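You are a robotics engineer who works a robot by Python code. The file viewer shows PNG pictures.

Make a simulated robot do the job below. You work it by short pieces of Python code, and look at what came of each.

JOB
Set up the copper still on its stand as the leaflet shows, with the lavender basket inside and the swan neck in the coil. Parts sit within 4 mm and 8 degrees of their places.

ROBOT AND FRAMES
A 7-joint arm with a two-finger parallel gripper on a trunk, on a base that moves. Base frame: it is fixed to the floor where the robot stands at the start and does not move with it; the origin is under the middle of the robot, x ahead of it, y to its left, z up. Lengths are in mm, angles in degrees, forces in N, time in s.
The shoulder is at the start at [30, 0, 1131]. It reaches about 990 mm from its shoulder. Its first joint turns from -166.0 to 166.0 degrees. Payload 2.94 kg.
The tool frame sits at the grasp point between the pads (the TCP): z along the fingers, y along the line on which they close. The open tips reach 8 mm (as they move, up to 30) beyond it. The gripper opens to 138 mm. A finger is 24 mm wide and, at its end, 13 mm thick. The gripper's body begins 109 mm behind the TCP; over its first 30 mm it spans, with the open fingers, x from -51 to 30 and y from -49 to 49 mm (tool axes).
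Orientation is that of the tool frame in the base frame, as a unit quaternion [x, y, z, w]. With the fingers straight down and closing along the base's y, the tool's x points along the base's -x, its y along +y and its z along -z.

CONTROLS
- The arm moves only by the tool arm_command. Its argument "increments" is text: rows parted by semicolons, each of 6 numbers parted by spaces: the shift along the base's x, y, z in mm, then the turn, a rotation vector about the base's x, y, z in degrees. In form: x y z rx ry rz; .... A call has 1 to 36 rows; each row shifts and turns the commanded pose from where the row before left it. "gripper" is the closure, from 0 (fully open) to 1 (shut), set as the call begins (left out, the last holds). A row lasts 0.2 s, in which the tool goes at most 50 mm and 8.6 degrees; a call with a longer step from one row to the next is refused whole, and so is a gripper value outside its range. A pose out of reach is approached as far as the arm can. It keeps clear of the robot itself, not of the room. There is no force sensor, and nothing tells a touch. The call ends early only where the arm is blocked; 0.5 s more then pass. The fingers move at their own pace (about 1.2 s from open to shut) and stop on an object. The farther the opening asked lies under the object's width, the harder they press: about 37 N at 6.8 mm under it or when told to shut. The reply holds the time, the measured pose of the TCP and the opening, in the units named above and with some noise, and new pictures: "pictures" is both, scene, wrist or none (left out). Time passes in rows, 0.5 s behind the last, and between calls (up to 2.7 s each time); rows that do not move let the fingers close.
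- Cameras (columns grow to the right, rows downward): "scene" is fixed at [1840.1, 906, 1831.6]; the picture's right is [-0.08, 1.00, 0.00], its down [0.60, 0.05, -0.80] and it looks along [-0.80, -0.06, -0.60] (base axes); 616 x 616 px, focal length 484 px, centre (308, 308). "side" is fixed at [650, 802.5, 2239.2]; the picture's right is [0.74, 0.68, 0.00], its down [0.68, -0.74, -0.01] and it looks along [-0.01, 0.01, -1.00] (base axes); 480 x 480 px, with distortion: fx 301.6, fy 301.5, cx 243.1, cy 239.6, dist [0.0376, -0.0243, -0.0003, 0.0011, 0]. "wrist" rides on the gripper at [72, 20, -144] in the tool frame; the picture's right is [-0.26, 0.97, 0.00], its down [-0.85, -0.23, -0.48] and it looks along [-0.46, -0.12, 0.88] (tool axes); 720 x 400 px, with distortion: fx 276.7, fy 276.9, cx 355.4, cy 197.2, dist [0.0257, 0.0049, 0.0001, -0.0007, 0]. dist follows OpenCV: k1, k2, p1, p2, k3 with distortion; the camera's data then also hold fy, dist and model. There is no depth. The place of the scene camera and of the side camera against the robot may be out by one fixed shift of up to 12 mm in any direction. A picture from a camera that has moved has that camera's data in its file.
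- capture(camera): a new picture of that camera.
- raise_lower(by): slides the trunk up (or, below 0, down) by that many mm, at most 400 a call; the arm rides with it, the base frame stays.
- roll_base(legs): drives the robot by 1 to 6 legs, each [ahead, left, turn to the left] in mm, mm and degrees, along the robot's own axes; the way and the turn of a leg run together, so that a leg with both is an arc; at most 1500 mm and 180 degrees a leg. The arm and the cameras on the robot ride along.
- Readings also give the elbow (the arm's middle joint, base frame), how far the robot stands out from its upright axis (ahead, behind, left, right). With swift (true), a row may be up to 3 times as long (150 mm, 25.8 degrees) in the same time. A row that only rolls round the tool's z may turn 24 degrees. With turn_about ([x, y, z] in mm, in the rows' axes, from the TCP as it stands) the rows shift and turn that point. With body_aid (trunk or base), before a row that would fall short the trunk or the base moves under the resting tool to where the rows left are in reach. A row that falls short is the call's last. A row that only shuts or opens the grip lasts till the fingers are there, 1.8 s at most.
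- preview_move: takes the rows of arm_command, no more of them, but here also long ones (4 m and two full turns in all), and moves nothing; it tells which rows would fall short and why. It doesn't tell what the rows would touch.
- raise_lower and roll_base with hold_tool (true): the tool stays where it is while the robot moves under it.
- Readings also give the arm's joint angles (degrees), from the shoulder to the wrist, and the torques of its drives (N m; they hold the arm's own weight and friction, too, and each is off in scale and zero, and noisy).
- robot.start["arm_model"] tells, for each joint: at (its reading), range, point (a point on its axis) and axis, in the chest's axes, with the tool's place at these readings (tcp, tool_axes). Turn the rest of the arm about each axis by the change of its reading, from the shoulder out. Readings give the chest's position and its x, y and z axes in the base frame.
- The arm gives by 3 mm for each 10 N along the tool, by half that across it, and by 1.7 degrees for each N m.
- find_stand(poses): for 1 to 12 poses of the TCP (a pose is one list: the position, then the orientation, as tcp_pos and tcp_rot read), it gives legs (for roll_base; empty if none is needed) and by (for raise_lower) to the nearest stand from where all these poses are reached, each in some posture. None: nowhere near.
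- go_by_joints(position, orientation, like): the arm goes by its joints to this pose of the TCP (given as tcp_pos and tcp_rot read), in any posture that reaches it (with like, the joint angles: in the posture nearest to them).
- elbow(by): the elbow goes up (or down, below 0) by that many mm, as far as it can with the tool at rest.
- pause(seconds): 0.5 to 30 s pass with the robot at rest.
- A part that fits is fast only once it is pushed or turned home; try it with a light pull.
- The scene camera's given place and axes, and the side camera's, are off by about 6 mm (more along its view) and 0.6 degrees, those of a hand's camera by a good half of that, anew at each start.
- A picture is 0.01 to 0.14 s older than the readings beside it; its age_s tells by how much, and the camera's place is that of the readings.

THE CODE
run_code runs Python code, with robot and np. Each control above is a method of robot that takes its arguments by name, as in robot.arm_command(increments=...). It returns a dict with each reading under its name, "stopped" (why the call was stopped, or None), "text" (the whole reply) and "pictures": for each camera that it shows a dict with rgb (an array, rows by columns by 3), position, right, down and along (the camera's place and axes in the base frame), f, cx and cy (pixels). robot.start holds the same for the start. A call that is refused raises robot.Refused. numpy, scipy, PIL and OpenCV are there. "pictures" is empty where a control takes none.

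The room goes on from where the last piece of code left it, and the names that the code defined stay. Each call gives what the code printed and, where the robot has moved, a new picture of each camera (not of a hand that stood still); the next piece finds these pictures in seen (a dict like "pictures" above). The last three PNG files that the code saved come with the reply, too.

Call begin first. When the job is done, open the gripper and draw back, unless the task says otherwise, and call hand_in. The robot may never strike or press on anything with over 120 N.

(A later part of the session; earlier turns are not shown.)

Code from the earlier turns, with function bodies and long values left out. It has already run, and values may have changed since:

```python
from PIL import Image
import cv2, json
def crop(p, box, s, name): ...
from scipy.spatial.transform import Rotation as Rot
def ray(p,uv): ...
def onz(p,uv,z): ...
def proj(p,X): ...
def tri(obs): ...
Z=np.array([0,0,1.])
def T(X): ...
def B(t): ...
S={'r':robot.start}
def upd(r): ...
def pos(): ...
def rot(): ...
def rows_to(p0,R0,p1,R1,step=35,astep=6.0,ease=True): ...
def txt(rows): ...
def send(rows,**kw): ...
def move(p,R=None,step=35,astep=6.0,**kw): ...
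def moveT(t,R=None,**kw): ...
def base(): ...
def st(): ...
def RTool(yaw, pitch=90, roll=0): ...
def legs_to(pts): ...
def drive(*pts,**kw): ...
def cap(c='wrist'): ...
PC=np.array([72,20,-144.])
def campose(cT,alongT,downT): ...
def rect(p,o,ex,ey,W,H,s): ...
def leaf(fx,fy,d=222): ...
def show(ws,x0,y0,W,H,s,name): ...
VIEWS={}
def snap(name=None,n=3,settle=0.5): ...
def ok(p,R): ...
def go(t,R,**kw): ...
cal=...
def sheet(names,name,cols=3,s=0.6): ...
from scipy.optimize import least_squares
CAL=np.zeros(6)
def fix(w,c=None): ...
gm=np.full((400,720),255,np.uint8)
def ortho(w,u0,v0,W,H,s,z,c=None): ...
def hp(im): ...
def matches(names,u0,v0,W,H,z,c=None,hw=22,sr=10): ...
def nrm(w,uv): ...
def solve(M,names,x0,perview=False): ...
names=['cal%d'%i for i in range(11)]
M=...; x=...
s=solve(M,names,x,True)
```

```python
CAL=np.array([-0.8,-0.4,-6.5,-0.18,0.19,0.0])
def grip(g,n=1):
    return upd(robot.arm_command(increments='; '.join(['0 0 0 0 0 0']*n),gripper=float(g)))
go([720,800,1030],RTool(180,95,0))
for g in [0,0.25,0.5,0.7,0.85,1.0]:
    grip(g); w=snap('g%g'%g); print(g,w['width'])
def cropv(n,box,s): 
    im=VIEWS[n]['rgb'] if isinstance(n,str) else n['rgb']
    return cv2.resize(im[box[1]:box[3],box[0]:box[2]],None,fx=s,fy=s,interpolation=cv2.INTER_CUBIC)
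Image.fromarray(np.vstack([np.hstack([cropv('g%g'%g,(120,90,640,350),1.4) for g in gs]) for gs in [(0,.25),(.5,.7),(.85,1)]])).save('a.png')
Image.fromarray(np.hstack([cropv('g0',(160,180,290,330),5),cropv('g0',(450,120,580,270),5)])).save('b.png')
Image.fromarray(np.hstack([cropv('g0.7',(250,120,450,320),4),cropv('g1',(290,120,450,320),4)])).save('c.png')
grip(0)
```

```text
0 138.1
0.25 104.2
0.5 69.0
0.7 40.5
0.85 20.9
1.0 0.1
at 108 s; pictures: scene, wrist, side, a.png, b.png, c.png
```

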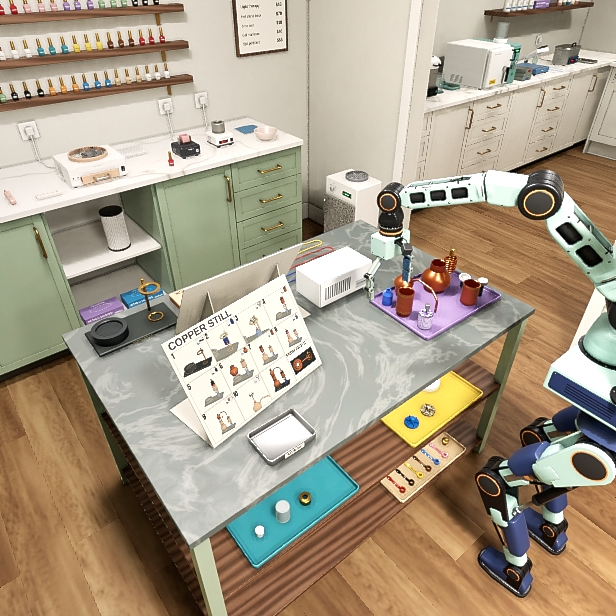

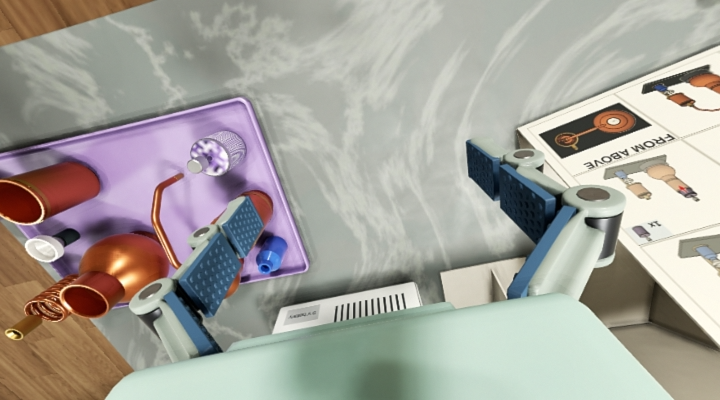

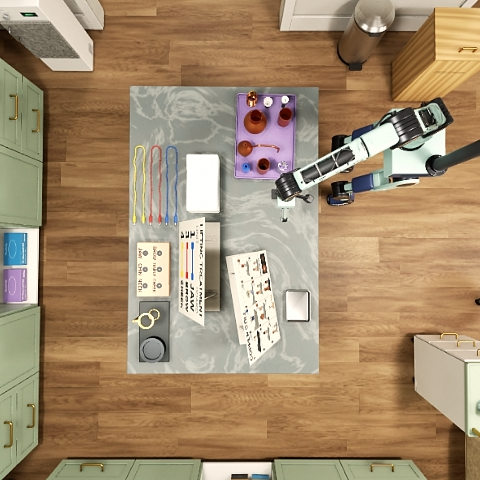

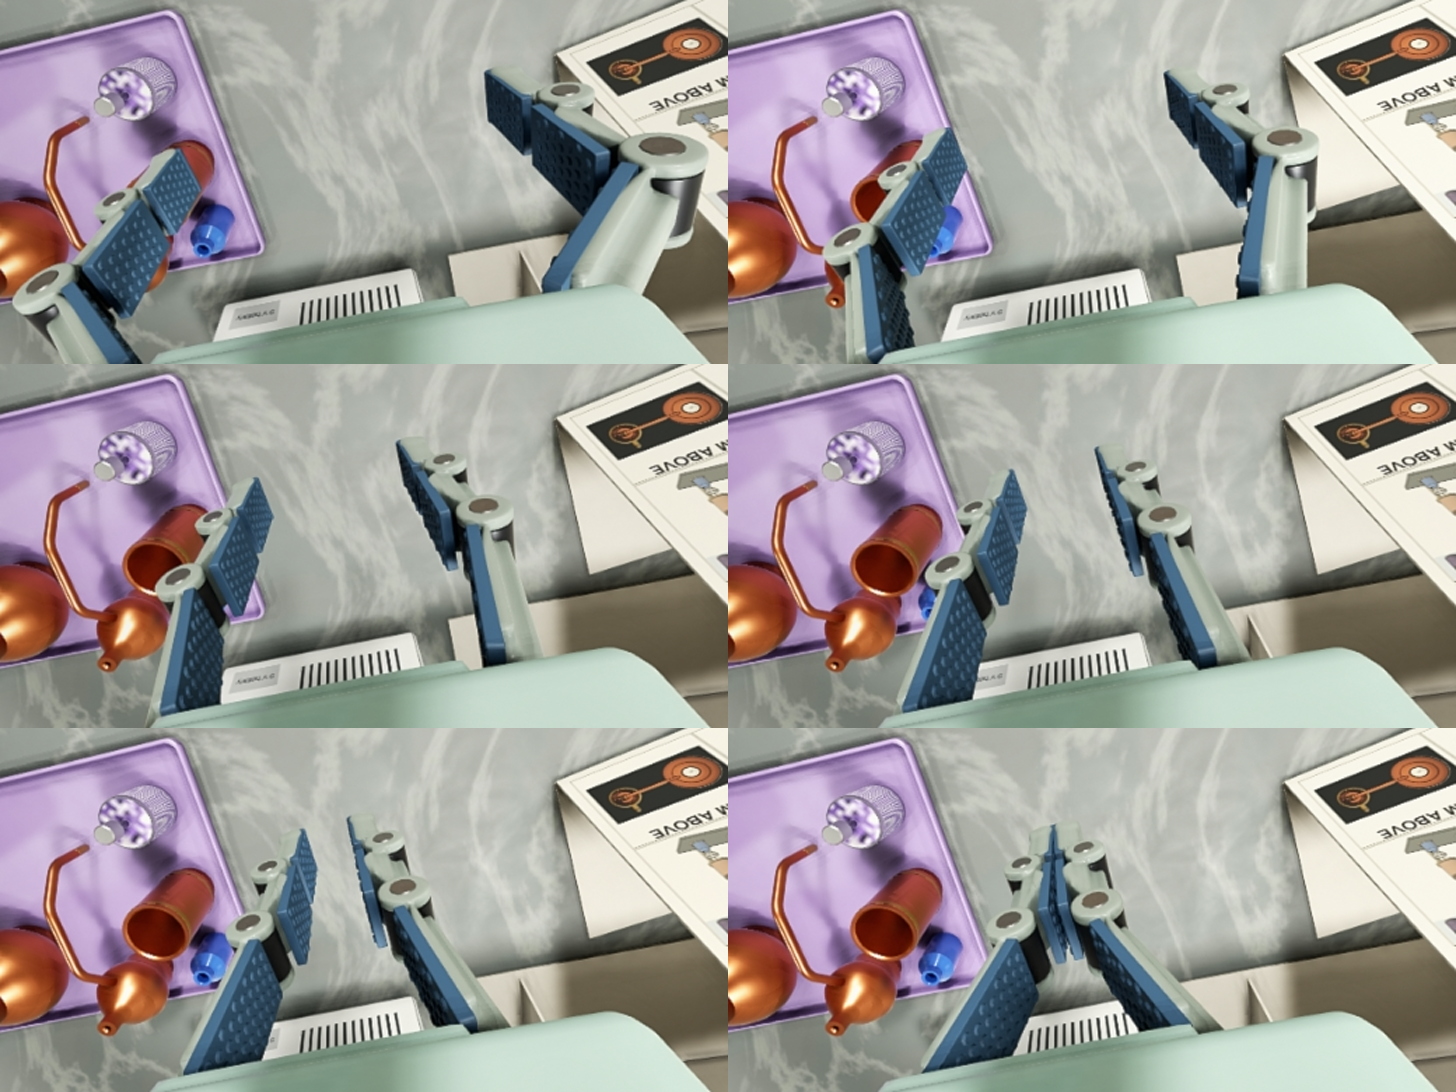

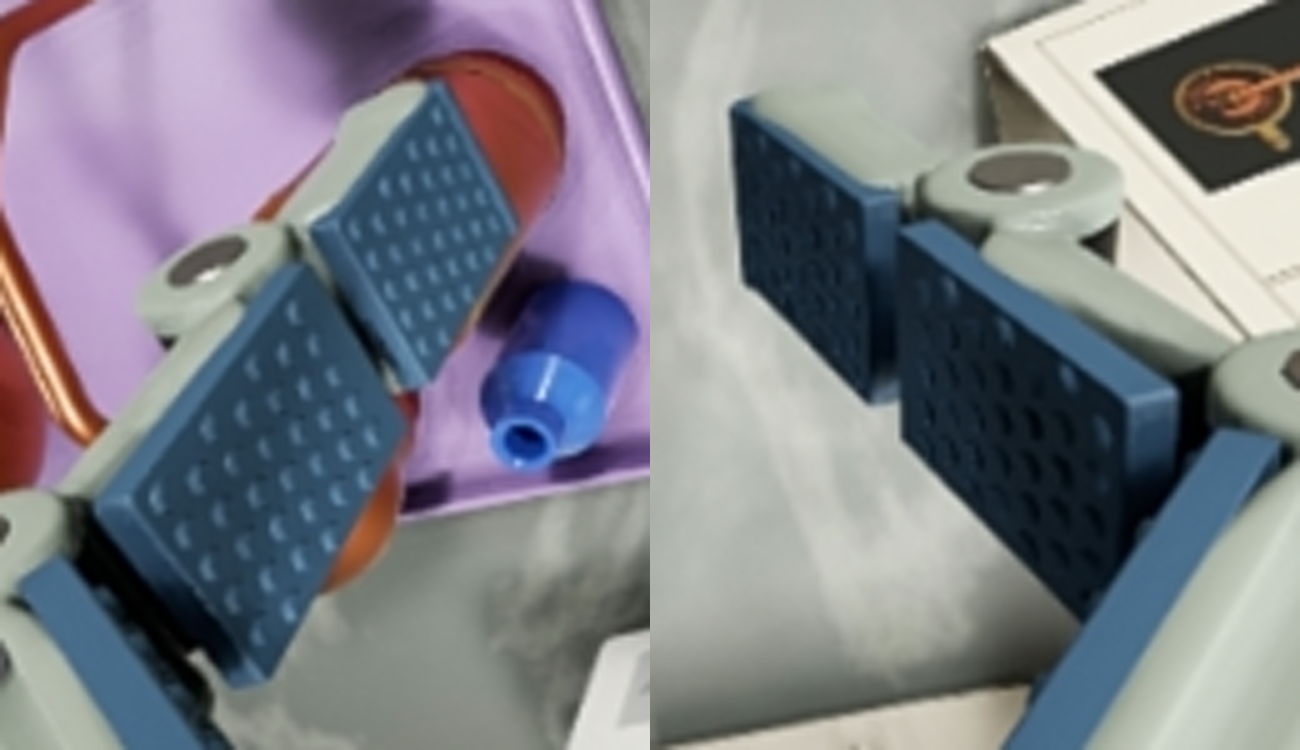

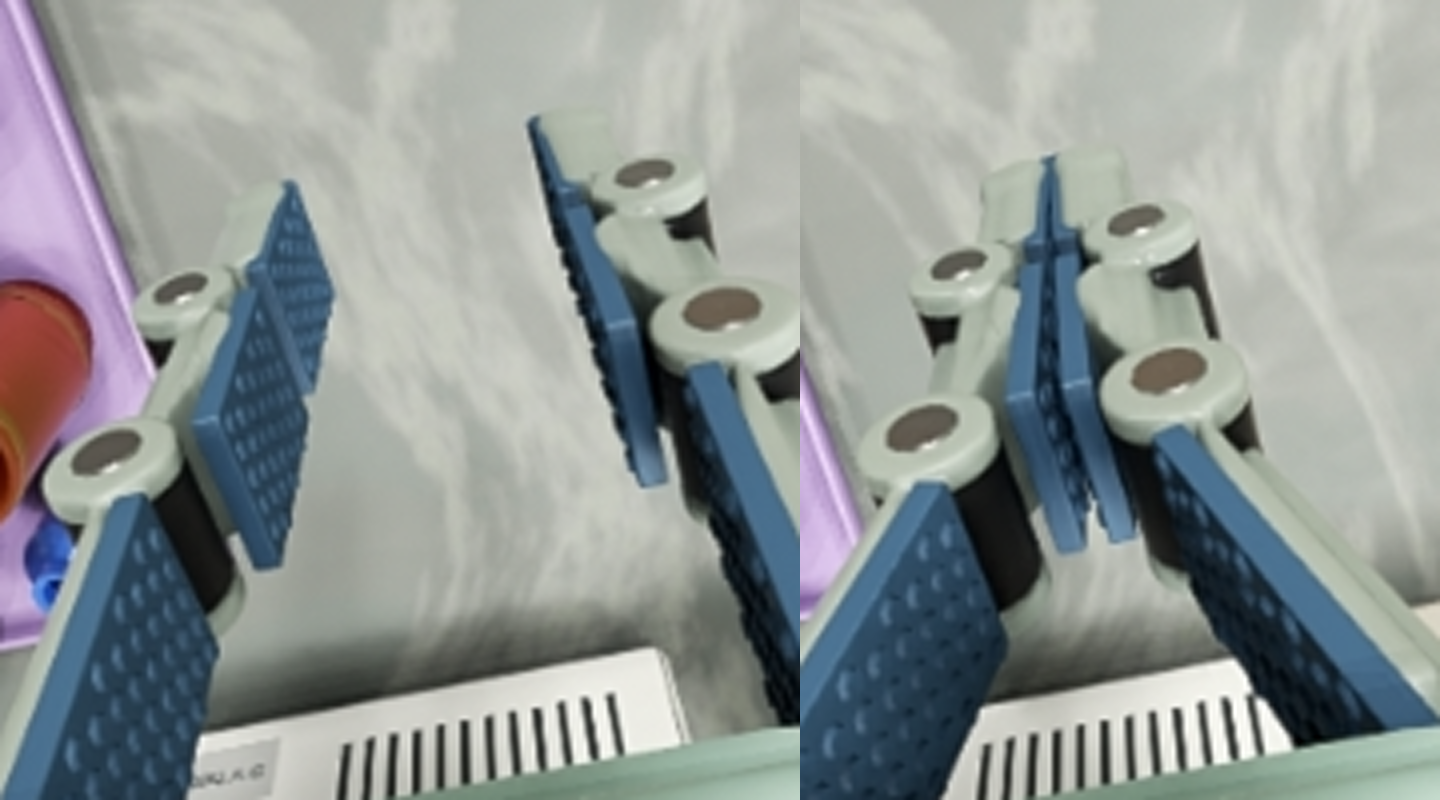

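```python
# nominal camera in the tool frame, averaged over the views
Rs=[];Ps=[]
for n,w in VIEWS.items():
    Rt=Rot.from_quat(w['q']); Rs.append(Rt.inv()*Rot.from_matrix(np.stack([w['right'],w['down'],w['along']],1))); Ps.append(Rt.inv().apply(w['position']-w['tcp']))
RC=Rot.concatenate(Rs).mean(); print(np.mean(Ps,0),np.std(Ps,0),np.std([np.degrees((r*RC.inv()).as_rotvec()) for r in Rs],0)); print(np.round(RC.as_matrix(),4).tolist())
def toolcam(c=None):
    w=dict(VIEWS['g0']); w['position']=PC.copy(); w['right'],w['down'],w['along']=RC.as_matrix().T
    return fix(w,c)
def ony(p,uv,y):
    o,r=ray(p,uv); return o+r*(y-o[1])/r[1]
def unc(xy,box,s,dx=0): return ((xy[0]-dx+0.5)/s-0.5+box[0],(xy[1]+0.5)/s-0.5+box[1])
for c in [np.zeros(6),CAL]:
    tc=toolcam(c);print('cal',c)
    for xy in [(443,82),(519,222),(332,243),(430,378),(308,266),(405,420),(130,510),(268,680)]: print(' L',ony(tc,unc(xy,(160,180),5),-69))
    for xy in [(733,108),(744,283),(864,200),(868,402),(903,236),(903,436),(1128,403)]: print(' R',ony(tc,unc(xy,(450,120),5,650),69))
    print('w40',ony(tc,unc((293,181),(250,120),4),-20.25),ony(tc,unc((334,295),(250,120),4),-20.25),ony(tc,unc((529,122),(250,120),4),20.25))
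    print('closed',ony(tc,unc((1049,157),(290,120),4,800),0))
```

```text
[  72.29   20.07 -143.71] [0.54 1.03 1.15] [0.11 0.06 0.06]
[[-0.2621, -0.8491, -0.4586], [0.965, -0.2308, -0.1243], [-0.0003, -0.4751, 0.8799]]
cal [0. 0. 0. 0. 0. 0.]
 L [  8.42 -69.    14.48]
 L [-14.62 -69.    15.28]
 L [  7.81 -69.   -20.89]
 L [-13.65 -69.   -18.26]
 L [  8.53 -69.   -26.02]
 L [-13.31 -69.   -25.67]
 L [  8.44 -69.   -59.61]
 L [-13.64 -69.   -58.94]
 R [ 9.4  69.   11.71]
 R [-13.89  69.    12.96]
 R [ 11.31  69.   -22.89]
 R [-11.24  69.   -21.98]
 R [ 10.88  69.   -30.64]
 R [-10.72  69.   -29.56]
 R [ 12.08  69.   -62.8 ]
w40 [  9.18 -20.25  34.72] [-14.24 -20.25  35.55] [  60.27   20.25 -110.8 ]
closed [ 7.42  0.   36.8 ]
cal [-0.8  -0.4  -6.5  -0.18  0.19  0.  ]
 L [ 10.82 -69.     9.86]
 L [-12.41 -69.    10.64]
 L [ 10.39 -69.   -25.82]
 L [-11.23 -69.   -23.21]
 L [ 11.14 -69.   -31.  ]
 L [-10.85 -69.   -30.68]
 L [ 11.22 -69.   -64.83]
 L [-10.99 -69.   -64.2 ]
 R [13.1  69.    4.16]
 R [-9.87 69.    5.19]
 R [ 15.03  69.   -29.88]
 R [ -7.24  69.   -29.16]
 R [ 14.62  69.   -37.53]
 R [ -6.73  69.   -36.63]
 R [ 15.85  69.   -69.28]
w40 [ 11.04 -20.25  31.65] [-12.81 -20.25  32.58] [  71.2    20.25 -137.43]
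closed [ 8.26  0.   36.52]
at 108 s; pictures: none, as the robot has not moved
```

```python
for n,w in VIEWS.items():
    Rt=Rot.from_quat(w['q']); pc=w['tcp']+Rt.apply(PC); dr=np.degrees((Rot.from_matrix(np.stack([w['right'],w['down'],w['along']],1))*(Rt*RC).inv()).as_rotvec())
    print(n,w['position']-pc,dr)
def blend(w,a):
    Rt=Rot.from_quat(w['q']); pc=w['tcp']+Rt.apply(PC); Rw=Rot.from_matrix(np.stack([w['right'],w['down'],w['along']],1))
    R=Rot.from_rotvec(a*((Rt*RC)*Rw.inv()).as_rotvec())*Rw
    q=dict(w);q['position']=w['position']*(1-a)+a*pc;q['right'],q['down'],q['along']=R.as_matrix().T;return q
V0=VIEWS
for a in [-0.3,0,0.3,0.5,0.7,1]:
    VIEWS={n:blend(w,a) for n,w in V0.items()}
    s=solve(M,names,x);print(a,s.x,np.median(np.abs(s.fun)),np.std(s.fun))
VIEWS=V0
```

```text
cal0 [ 0.98  0.19 -0.97] [-0.08 -0.16 -0.05]
cal1 [ 0.54  0.27 -0.59] [-0.14  0.03 -0.  ]
cal2 [ 2.17  0.02 -0.58] [-0.15  0.01  0.12]
cal3 [ 1.83 -0.82 -0.09] [0.11 0.09 0.07]
cal4 [ 1.26 -0.35 -0.18] [-0.13  0.06 -0.11]
cal5 [-1.78  0.48  1.71] [-0.03 -0.03  0.05]
cal6 [-1.01  0.38  0.67] [-0.02 -0.08 -0.  ]
cal7 [-0.27 -0.27  1.98] [-0.01 -0.12 -0.01]
cal8 [ 0.01  0.3  -1.38] [ 0.02 -0.05  0.04]
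cal9 [ 1.14 -1.21 -1.52] [ 0.12  0.05 -0.04]
cal10 [-0.03  0.32  2.  ] [0.07 0.23 0.1 ]
g0 [ 0.8  -0.56 -0.95] [ 0.08  0.05 -0.03]
g0.25 [ 0.8  -0.56 -1.05] [ 0.08  0.05 -0.03]
g0.5 [ 0.8  -0.56 -0.95] [ 0.08  0.05 -0.03]
g0.7 [ 0.8  -0.56 -0.95] [ 0.08  0.06 -0.03]
g0.85 [ 0.8  -0.66 -1.05] [ 0.08  0.06 -0.03]
g1 [ 0.8  -0.56 -0.95] [ 0.08  0.06 -0.02]
-0.3 [  0.99  -2.44  -5.59  -0.37   0.03  -0.22 797.23] 0.7851956370305402 1.2144230061864745
0 [ -0.04  -0.78  -6.88  -0.24   0.14  -0.13 798.57] 0.6097400665864825 0.8836711387325672
0.3 [ -0.92   0.92  -8.12  -0.1    0.23  -0.04 799.92] 0.4895102158932332 0.6687101352906236
0.5 [ -1.41   2.03  -8.92  -0.01   0.28   0.02 800.76] 0.45176251956644364 0.6463776846650114
0.7 [ -1.84   3.09  -9.77   0.08   0.33   0.06 801.5 ] 0.4911892076185609 0.732646995864086
1 [ -2.78   5.03 -10.98   0.25   0.42   0.16 802.77] 0.6861475982140632 0.9964626773153783
at 108 s; pictures: none, as the robot has not moved
```

```python
VIEWS={n:blend(w,0.5) for n,w in VIEWS.items()}
_snap=snap
def snap(name=None,n=3,settle=0.5):
    w=blend(_snap(None,n,settle),0.5)
    if name: VIEWS[name]=w
    return w
go([720,800,1050],RTool(180,90,0))
vs=[('t0',[640,900,985],RTool(120,60,0)),('t1',[620,880,900],RTool(115,45,0)),('t2',[740,900,930],RTool(125,45,0)),('t3',[740,1000,1010],RTool(150,70,0)),
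    ('t4',[660,1130,1010],RTool(180,80,0)),('t5',[660,1280,1020],RTool(180,80,0)),('t6',[640,1250,1020],RTool(180,90,-80)),('t7',[620,1080,1020],RTool(180,90,-80))]
for n,t,R in vs:
    if go(t,R): snap(n); print(n,S['r']['joint angles'])
sheet([v[0] for v in vs],'a.png',2,1)
```

```text
t0 [-46.2, 50.3, -30.8, 70.5, -7.6, 61.4, 89.4]
t1 [-50.4, 70.7, -36.1, 55.8, -11.5, 66.8, 104.8]
move err [ 3.66 -0.56  2.5 ]
t2 [-70.1, 51.8, -41.9, 97.9, -19.2, 44.6, 109.3]
t3 [-37.5, 20.4, -24.6, 110.1, -9.9, 37.5, 52.4]
t4 [-0.3, 31.8, -8.2, 87.6, 7.3, 51.4, -10.1]
t5 [15.2, 36.2, -8.1, 78.7, 9.7, 56.1, -26.0]
t6 [20.0, 46.3, 7.8, 60.2, -5.7, 74.1, -92.6]
move err [-1.18  1.08 -3.8 ]
t7 [4.7, 45.2, 9.1, 61.6, -6.8, 73.7, -76.4]
at 132 s; pictures: scene, wrist, side, a.png
```

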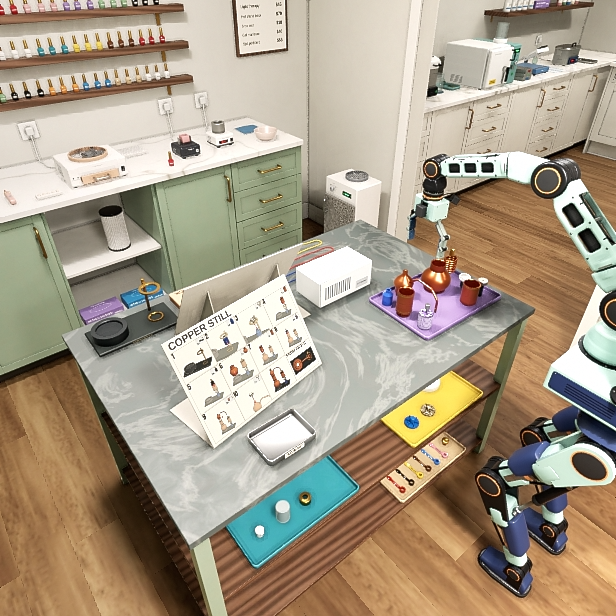

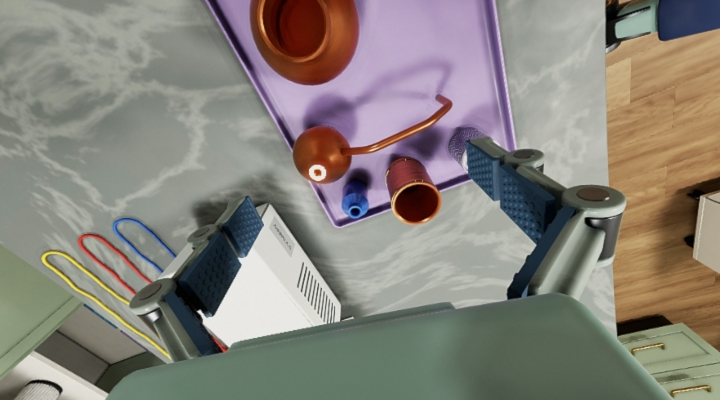

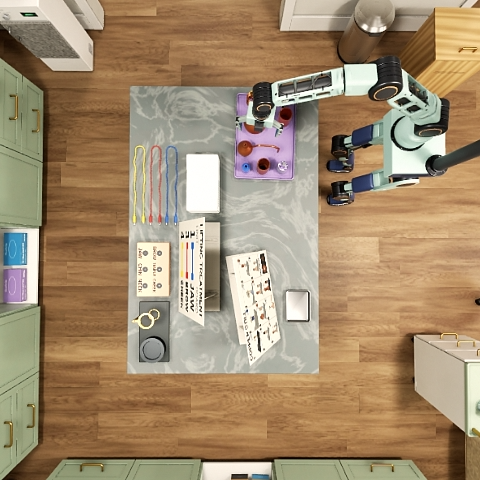

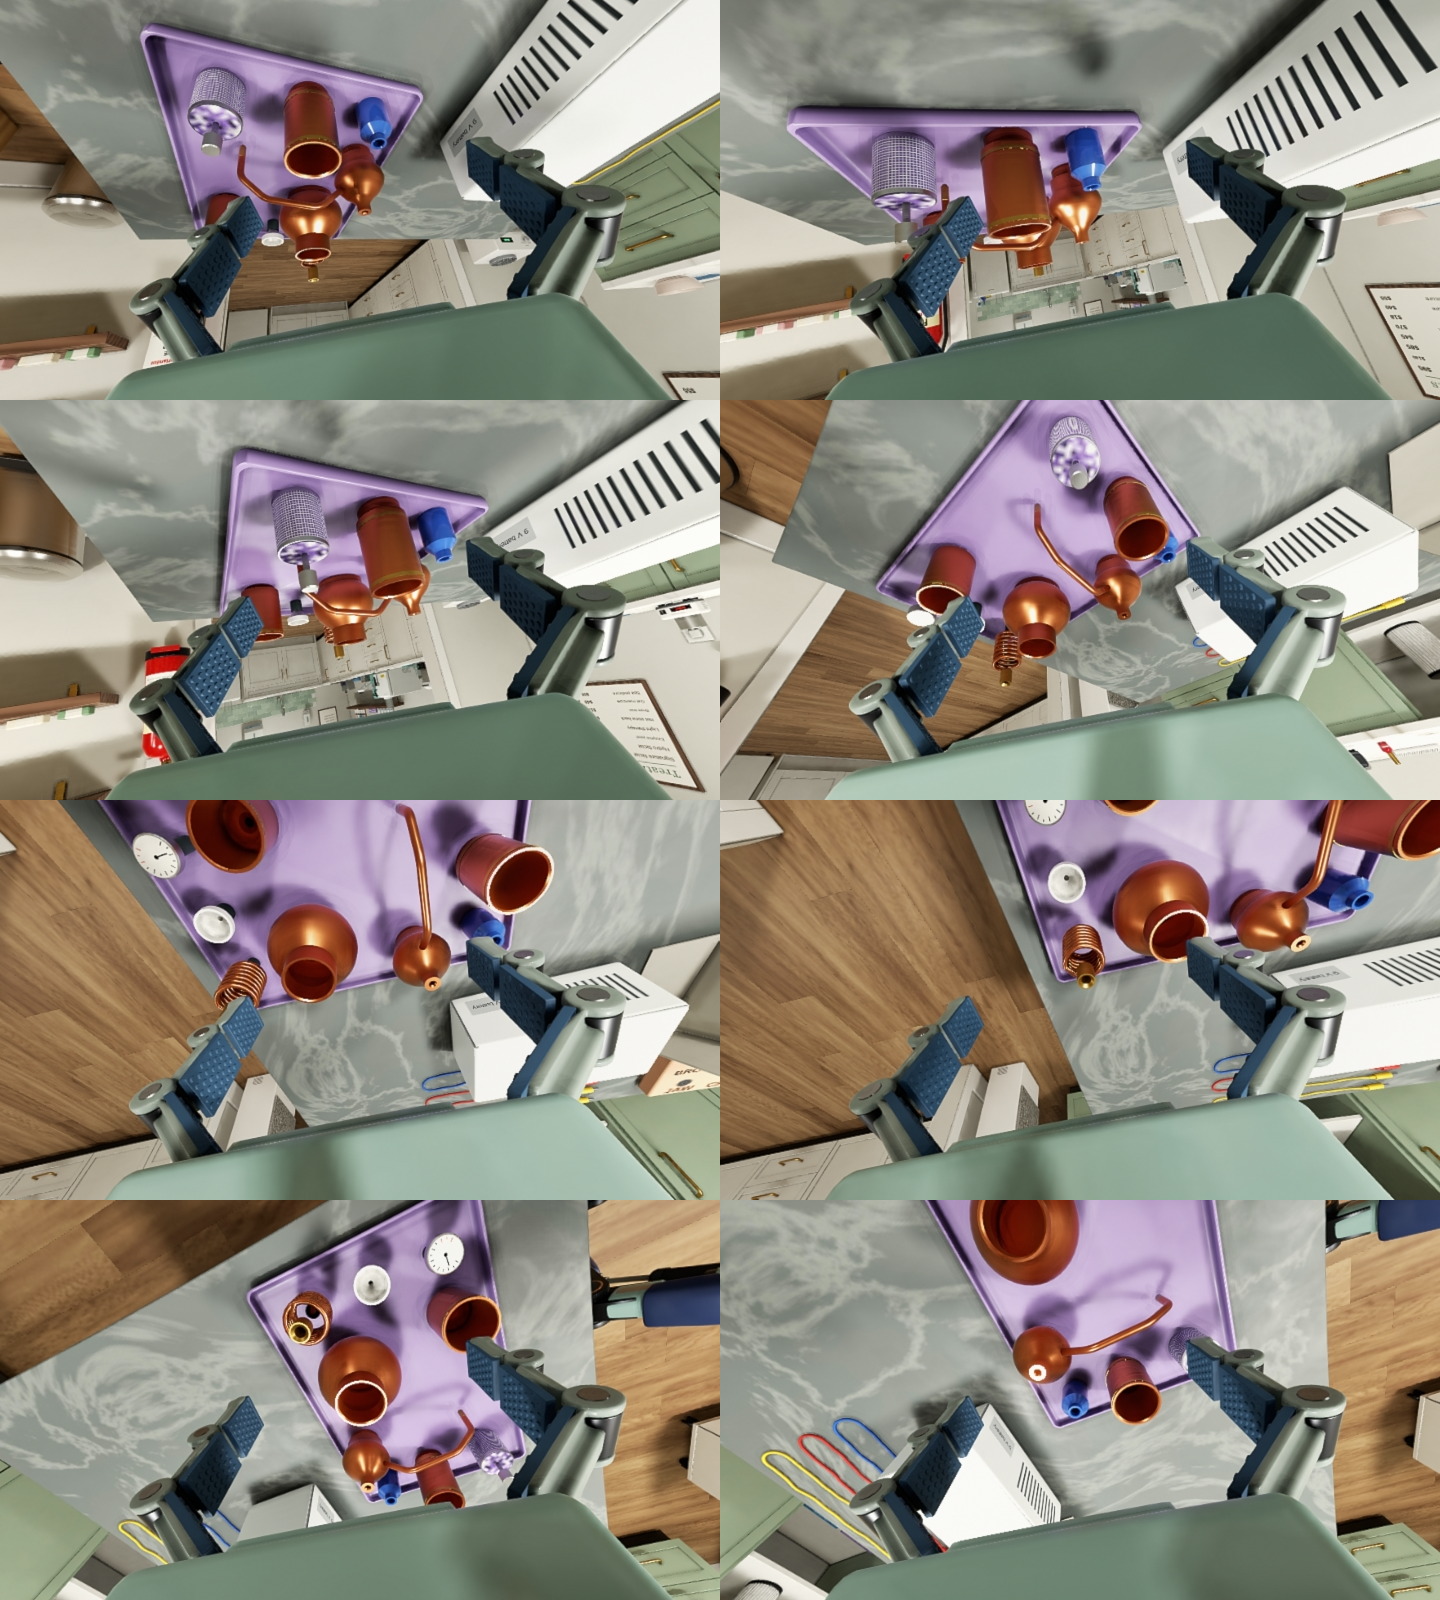

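```python
go([760,1080,1060],RTool(180,80,0))
drive((1450,1150,180))
vs=[('s0',[850,1050,960],RTool(180,50,0)),('s1',[850,1260,950],RTool(190,50,0))]
for n,t,R in vs:
    if go(t,R): snap(n); print(n,S['r']['joint angles'])
go([950,1260,1060],RTool(190,70,0))
drive((1270,1420,180))
vs=[('s2',[760,1400,980],RTool(230,65,0)),('s3',[690,1400,930],RTool(255,50,0)),('s4',[660,1410,890],RTool(265,35,0)),('s5',[620,1380,1010],RTool(265,70,0))]
for n,t,R in vs:
    if go(t,R): snap(n); print(n,S['r']['joint angles'])
sheet(['s%d'%i for i in range(6)],'a.png',2,1)
```

```text
move err [ 0.74 -2.5   2.8 ]
base [1447.66 1151.38  179.6 ] want (1450, 1150, 180)
s0 [-38.4, 27.6, -26.9, 121.5, -6.7, -5.2, 24.8]
s1 [48.5, 33.5, 35.6, 118.4, -62.1, -2.3, 29.1]
base [1268.48 1413.11 -180.  ] want (1270, 1420, 180)
s2 [70.4, 52.4, 81.8, 118.9, -51.4, 42.2, -15.0]
s3 [63.8, 81.3, 82.6, 95.8, -49.4, 55.5, -56.8]
move err [-2.45  1.69  1.4 ]
s4 [58.1, 97.4, 86.2, 74.6, -41.8, 69.1, -82.0]
move err [ 1.98  0.1  -2.8 ]
s5 [39.3, 69.4, 81.3, 67.5, -50.4, 79.6, -59.8]
at 160 s; pictures: scene, wrist, side, a.png
```

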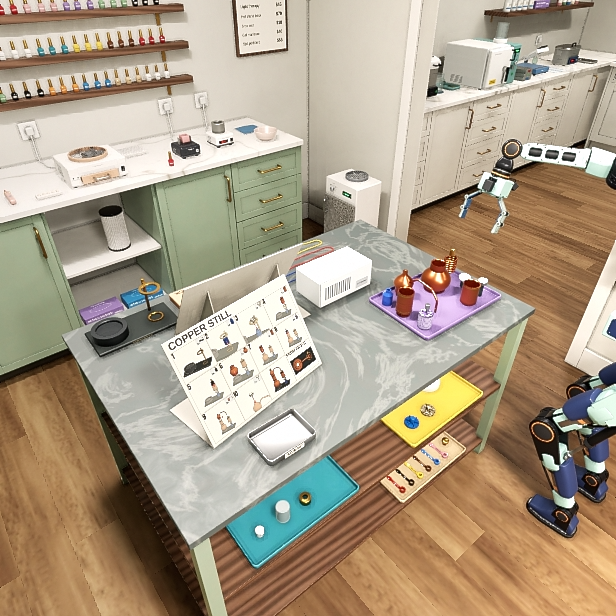

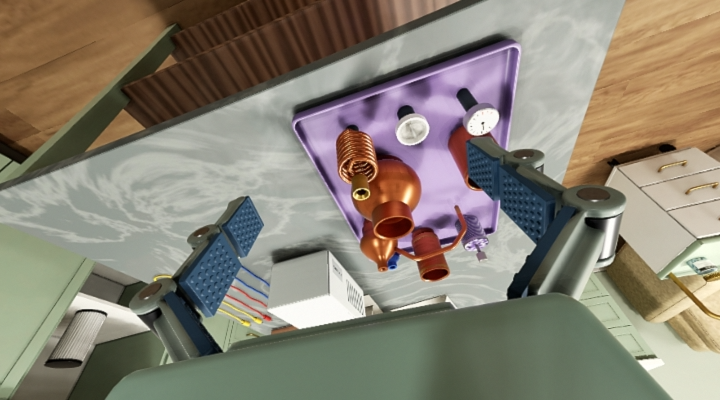

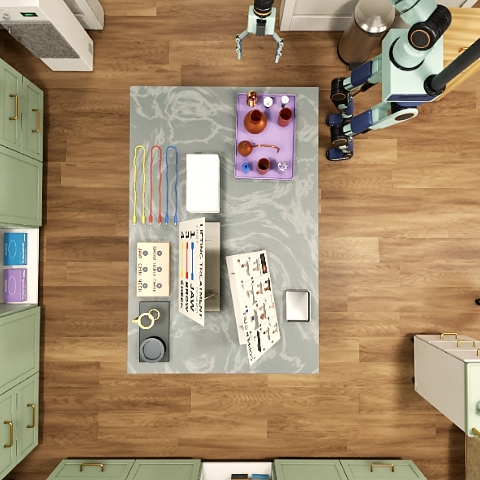

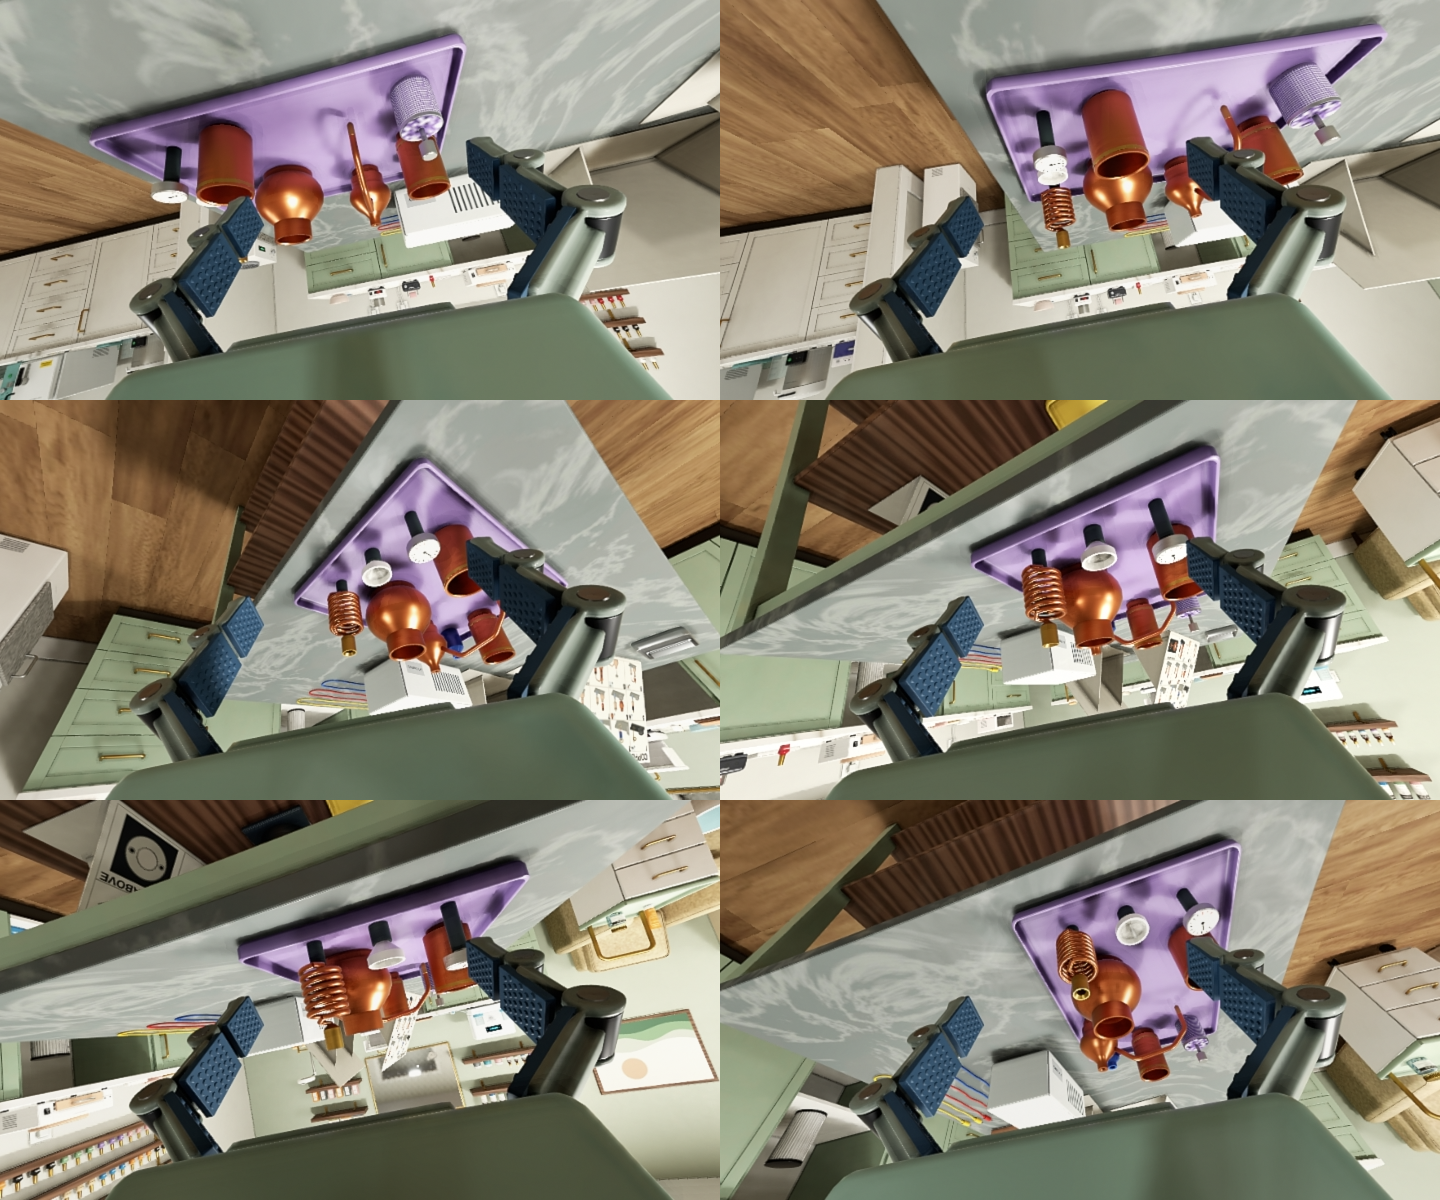

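```python
names=['cal%d'%i for i in range(11)]+['t%d'%i for i in range(8)]+['s0','s1','s2','s3','s5','g0']
M=matches(names,150,590,760,780,799.5,CAL); print(len(M))
# keep only points on bare marble
def bare(t): return not((495<t[0]<820 and 915<t[1]<1345) or (t[0]<460 and t[1]<1050))
M=[m for m in M if bare(T(onz(fix(VIEWS[m[0]]),m[2],799.5)))]; print(len(M))
from collections import Counter
print(Counter([m[0] for m in M]+[m[1] for m in M]))
FL=[unc(xy,(160,180),5) for xy in [(443,82),(519,222),(332,243),(430,378),(308,266),(405,420),(130,510)]]
FR=[unc(xy,(450,120),5,650) for xy in [(733,108),(744,283),(864,200),(868,402),(903,236),(903,436),(1128,403)]]
def fres(c):
    tc=toolcam(c);l=np.array([ony(tc,p,-69) for p in FL]);r=np.array([ony(tc,p,69) for p in FR]);m=(l+r)/2
    return np.r_[np.mean(l-r,0)[[0,2]]/1.0,(m[0,0]+m[1,0]+m[2,0]+m[3,0]+m[4,0]+m[5,0])/6/0.7,((m[0,2]+m[1,2])/2-8)/1.0]
def solve2(M,names,x0,wf=1.0):
    ia=np.array([names.index(m[0]) for m in M]);ib=np.array([names.index(m[1]) for m in M])
    w0=VIEWS[names[0]];na=nrm(w0,[m[2] for m in M]);nb=nrm(w0,[m[3] for m in M])
    P0=np.array([VIEWS[n]['position'] for n in names]);R0=np.array([Rot.from_matrix(np.stack([VIEWS[n][k] for k in('right','down','along')],1)).as_matrix() for n in names])
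    def f(x):
        c=x[:6]+x[7:].reshape(-1,6)
        Ps=P0+np.einsum('kij,kj->ki',R0,c[:,:3]);Rs=R0@Rot.from_rotvec(np.radians(c[:,3:])).as_matrix()
        def hit(i,n):
            d=np.einsum('kij,kj->ki',Rs[i],n);return Ps[i]+d*((x[6]-Ps[i][:,2])/d[:,2])[:,None]
        r=(hit(ia,na)-hit(ib,nb))[:,:2].ravel()/0.5
        r=r/np.sqrt(np.sqrt(1+r*r))
        return np.r_[r,(x[7:].reshape(-1,6)/np.array([.55,.55,.55,.06,.06,.06])).ravel(),wf*fres(x[:6])]
    return least_squares(f,np.r_[x0[:7],np.zeros(6*len(names))])
for wf in (0,1):
    s=solve2(M,names,np.r_[CAL,799.5],wf);print(s.x[:7],np.median(np.abs(s.fun))*.5,fres(s.x[:6]),np.sqrt(np.diag(np.linalg.inv(s.jac.T@s.jac)))[:7])
print(np.c_[np.arange(len(names)),s.x[7:].reshape(-1,6)])
```

```text
4185
4184
Counter({'cal6': 545, 'cal8': 505, 't3': 488, 'g0': 484, 't4': 469, 't7': 460, 'cal5': 444, 'cal7': 444, 't0': 440, 'cal2': 392, 't5': 377, 'cal9': 370, 's5': 364, 'cal10': 329, 'cal0': 312, 'cal1': 305, 'cal3': 292, 't6': 268, 's2': 261, 's0': 230, 't1': 188, 's3': 151, 't2': 94, 'cal4': 83, 's1': 73})
[ -1.96   0.62  -8.5   -0.17   0.35   0.1  799.6 ] 0.08653765784540551 [-2.    3.11  2.08 -2.34] [0.16 0.29 0.44 0.01 0.02 0.02 0.39]
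[ -2.23   0.51  -7.99  -0.16   0.35   0.09 799.36] 0.08653729689728629 [-1.38  1.99  1.85 -1.65] [0.14 0.27 0.39 0.01 0.02 0.02 0.36]
[[ 0.   -0.07  0.25  0.27  0.06  0.04 -0.03]
 [ 1.    0.21  0.44  0.24  0.03 -0.05 -0.02]
 [ 2.    0.78  0.14  0.07  0.05  0.06 -0.03]
 [ 3.    0.22 -0.14 -0.87  0.02  0.05  0.01]
 [ 4.   -0.27 -0.29 -0.13 -0.02 -0.03  0.04]
 [ 5.    0.48  0.25  0.37  0.06 -0.07 -0.02]
 [ 6.   -0.34 -0.55 -1.05 -0.03 -0.05  0.03]
 [ 7.    0.57  0.23 -0.55 -0.01  0.02 -0.07]
 [ 8.    0.55  0.03 -0.56  0.01 -0.04 -0.05]
 [ 9.   -0.04 -0.2   0.43  0.07  0.02  0.05]
 [10.   -0.34  0.7   0.09  0.    0.06 -0.01]
 [11.   -0.01  0.01  0.12  0.   -0.06  0.02]
 [12.   -0.12  0.83 -0.52  0.01  0.08  0.01]
 [13.   -0.09 -0.9  -0.97 -0.07  0.03  0.02]
 [14.    0.24  0.49  0.25 -0.05 -0.01 -0.  ]
 [15.   -0.05 -0.19  0.46 -0.04 -0.01 -0.04]
 [16.   -0.01 -0.54  0.02 -0.05  0.09  0.02]
 [17.    0.36 -0.27 -0.35  0.01 -0.09 -0.03]
 [18.   -0.01 -0.5   0.32  0.08 -0.01  0.02]
 [19.    0.44  0.23 -0.1   0.01  0.05  0.03]
 [20.    0.25 -0.17  0.43  0.04  0.04  0.  ]
 [21.   -0.22 -0.38  0.29 -0.06 -0.   -0.04]
 [22.    0.14 -0.65  0.49  0.    0.    0.06]
 [23.    0.84 -0.4   0.52 -0.07  0.03  0.  ]
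 [24.    0.03  0.24 -0.58 -0.    0.02  0.01]]
at 160 s; pictures: none, as the robot has not moved
```

```python
CAL=np.array([-2.15,0.54,-8.1,-0.16,0.35,0.09]); ZT=799.4
PV={n:s.x[7:].reshape(-1,6)[i]+s.x[:6]-CAL for i,n in enumerate(names)}
def C(n): return fix(VIEWS[n],CAL+PV.get(n,0)) if isinstance(n,str) else n
def triT(*obs):
    X,e=tri([(C(n),uv) for n,uv in obs]); return T(X),e
TOP={}
TOP['funnel']=triT(('t6',(371,84)),('t4',(214,124)),('t5',(346,82)),('s5',(412,131)))
TOP['thermo']=triT(('t6',(444,53)),('t4',(157,57)),('s5',(482,122)))
TOP['coil']=triT(('t6',(300,131)),('t5',(366,179)),('t0',(313,279)),('t3',(285,284)),('s5',(361,193)))
TOP['pot']=triT(('t6',(361,202)),('t4',(308,176)),('t5',(457,134)),('t0',(313,254)),('s5',(393,225)))
TOP['head']=triT(('t6',(368,288)),('t4',(432,184)),('t5',(581,142)),('t7',(317,172)),('t0',(366,211)))
TOP['column']=triT(('t4',(518,78)),('t7',(415,204)),('t0',(312,159)),('t3',(422,139)))
TOP['bottle']=triT(('t5',(641,98)),('t7',(355,211)),('t0',(381,141)))
TOP['basket']=triT(('t0',(211,149)),('t3',(358,79)))
TOP['bucket']=triT(('t6',(470,122)),('t3',(220,200)),('s1',(402,164)))
for k,v in TOP.items(): print(k,v)
def vcam(n,cT,half=60,s=5,zlo=None,zhi=None):
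    # virtual upright camera at the same place, looking at cT
    p=C(n); c=B(cT); a=c-p['position']; d=np.linalg.norm(a); a/=d
    r=np.cross(a,Z); r/=np.linalg.norm(r); dn=np.cross(a,r)
    hw,hh=(half,half) if np.isscalar(half) else half
    W,H=int(2*hw*s),int(2*hh*s)
    q=dict(position=p['position'],right=r,down=dn,along=a,f=d*s,cx=W/2,cy=H/2)
    xs,ys=np.meshgrid(np.arange(W),np.arange(H))
    X=c+np.outer((xs.ravel()-W/2)/s,r)+np.outer((ys.ravel()-H/2)/s,dn)
    uv=proj(p,X).astype(np.float32).reshape(H,W,2)
    q['rgb']=cv2.remap(p['rgb'],uv[...,0],uv[...,1],cv2.INTER_CUBIC)
    return q
def circ(u,v,z,r,n=72):
    a=np.linspace(0,2*np.pi,n,endpoint=False); return np.c_[u+r*np.cos(a),v+r*np.sin(a),np.full(n,z)]
def dots(q,ptsT,col=(0,255,0),rad=1):
    for x,y in proj(q,B(ptsT)):
        if abs(x)<5000 and abs(y)<5000: cv2.circle(q['rgb'],(int(round(x*8)),int(round(y*8))),int(rad*8),col,-1,cv2.LINE_AA,3)
def tile(ims,name,cols=3):
    ims=list(ims)
    while len(ims)%cols: ims.append(ims[0]*0)
    Image.fromarray(np.vstack([np.hstack(ims[i:i+cols]) for i in range(0,len(ims),cols)])).save(name)
def overlay(ns,uv,prof,name,zc=None,half=60,s=4,cols=3,n=36,extra=None):
    ims=[]
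    zc=np.mean([min(z for z,r in prof),max(z for z,r in prof)]) if zc is None else zc
    for nme in ns:
        q=vcam(nme,[uv[0],uv[1],zc],half,s)
        for i,(z,r) in enumerate(prof): dots(q,circ(uv[0],uv[1],z,r,n),[(0,255,0),(0,255,255),(255,255,0),(255,0,255)][i%4])
        if extra is not None: dots(q,extra,(255,0,0),1.5)
        if isinstance(nme,str): cv2.putText(q['rgb'],nme,(3,14),0,0.5,(255,0,0),1)
        ims.append(q['rgb'])
    tile(ims,name,cols)
overlay(['t0','t1','t2','t7','cal10','cal9'],TOP['bottle'][0],[(TOP['bottle'][0][2],9),(803,18),(848,18)],'a.png',half=45,s=5)
overlay(['s1','s2','s3','s4','s5','t6'],TOP['funnel'][0],[(TOP['funnel'][0][2],19),(803,10)],'b.png',half=45,s=5)
```

```text
funnel (array([ 674.02, 1279.79,  844.22]), [1.2, 0.7, 0.3, 1.0])
thermo (array([ 748.26, 1278.05,  868.22]), [0.7, 0.8, 0.7])
coil (array([ 599.14, 1282.25,  923.56]), [1.0, 1.1, 0.5, 1.7, 0.3])
pot (array([ 616.13, 1185.87,  909.93]), [0.6, 2.5, 1.1, 2.9, 1.5])
head (array([ 567.15, 1060.91,  904.68]), [1.2, 1.2, 1.1, 0.9, 1.5])
column (array([650.34, 976.16, 896.82]), [2.7, 1.9, 0.4, 1.3])
bottle (array([571.38, 975.58, 859.76]), [1.8, 1.0, 2.7])
basket (array([741.24, 980.3 , 892.56]), [0.2, 0.2])
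bucket (array([ 751.4 , 1206.83,  884.35]), [2.3, 0.7, 2.4])
at 160 s; pictures: a.png, b.png
```

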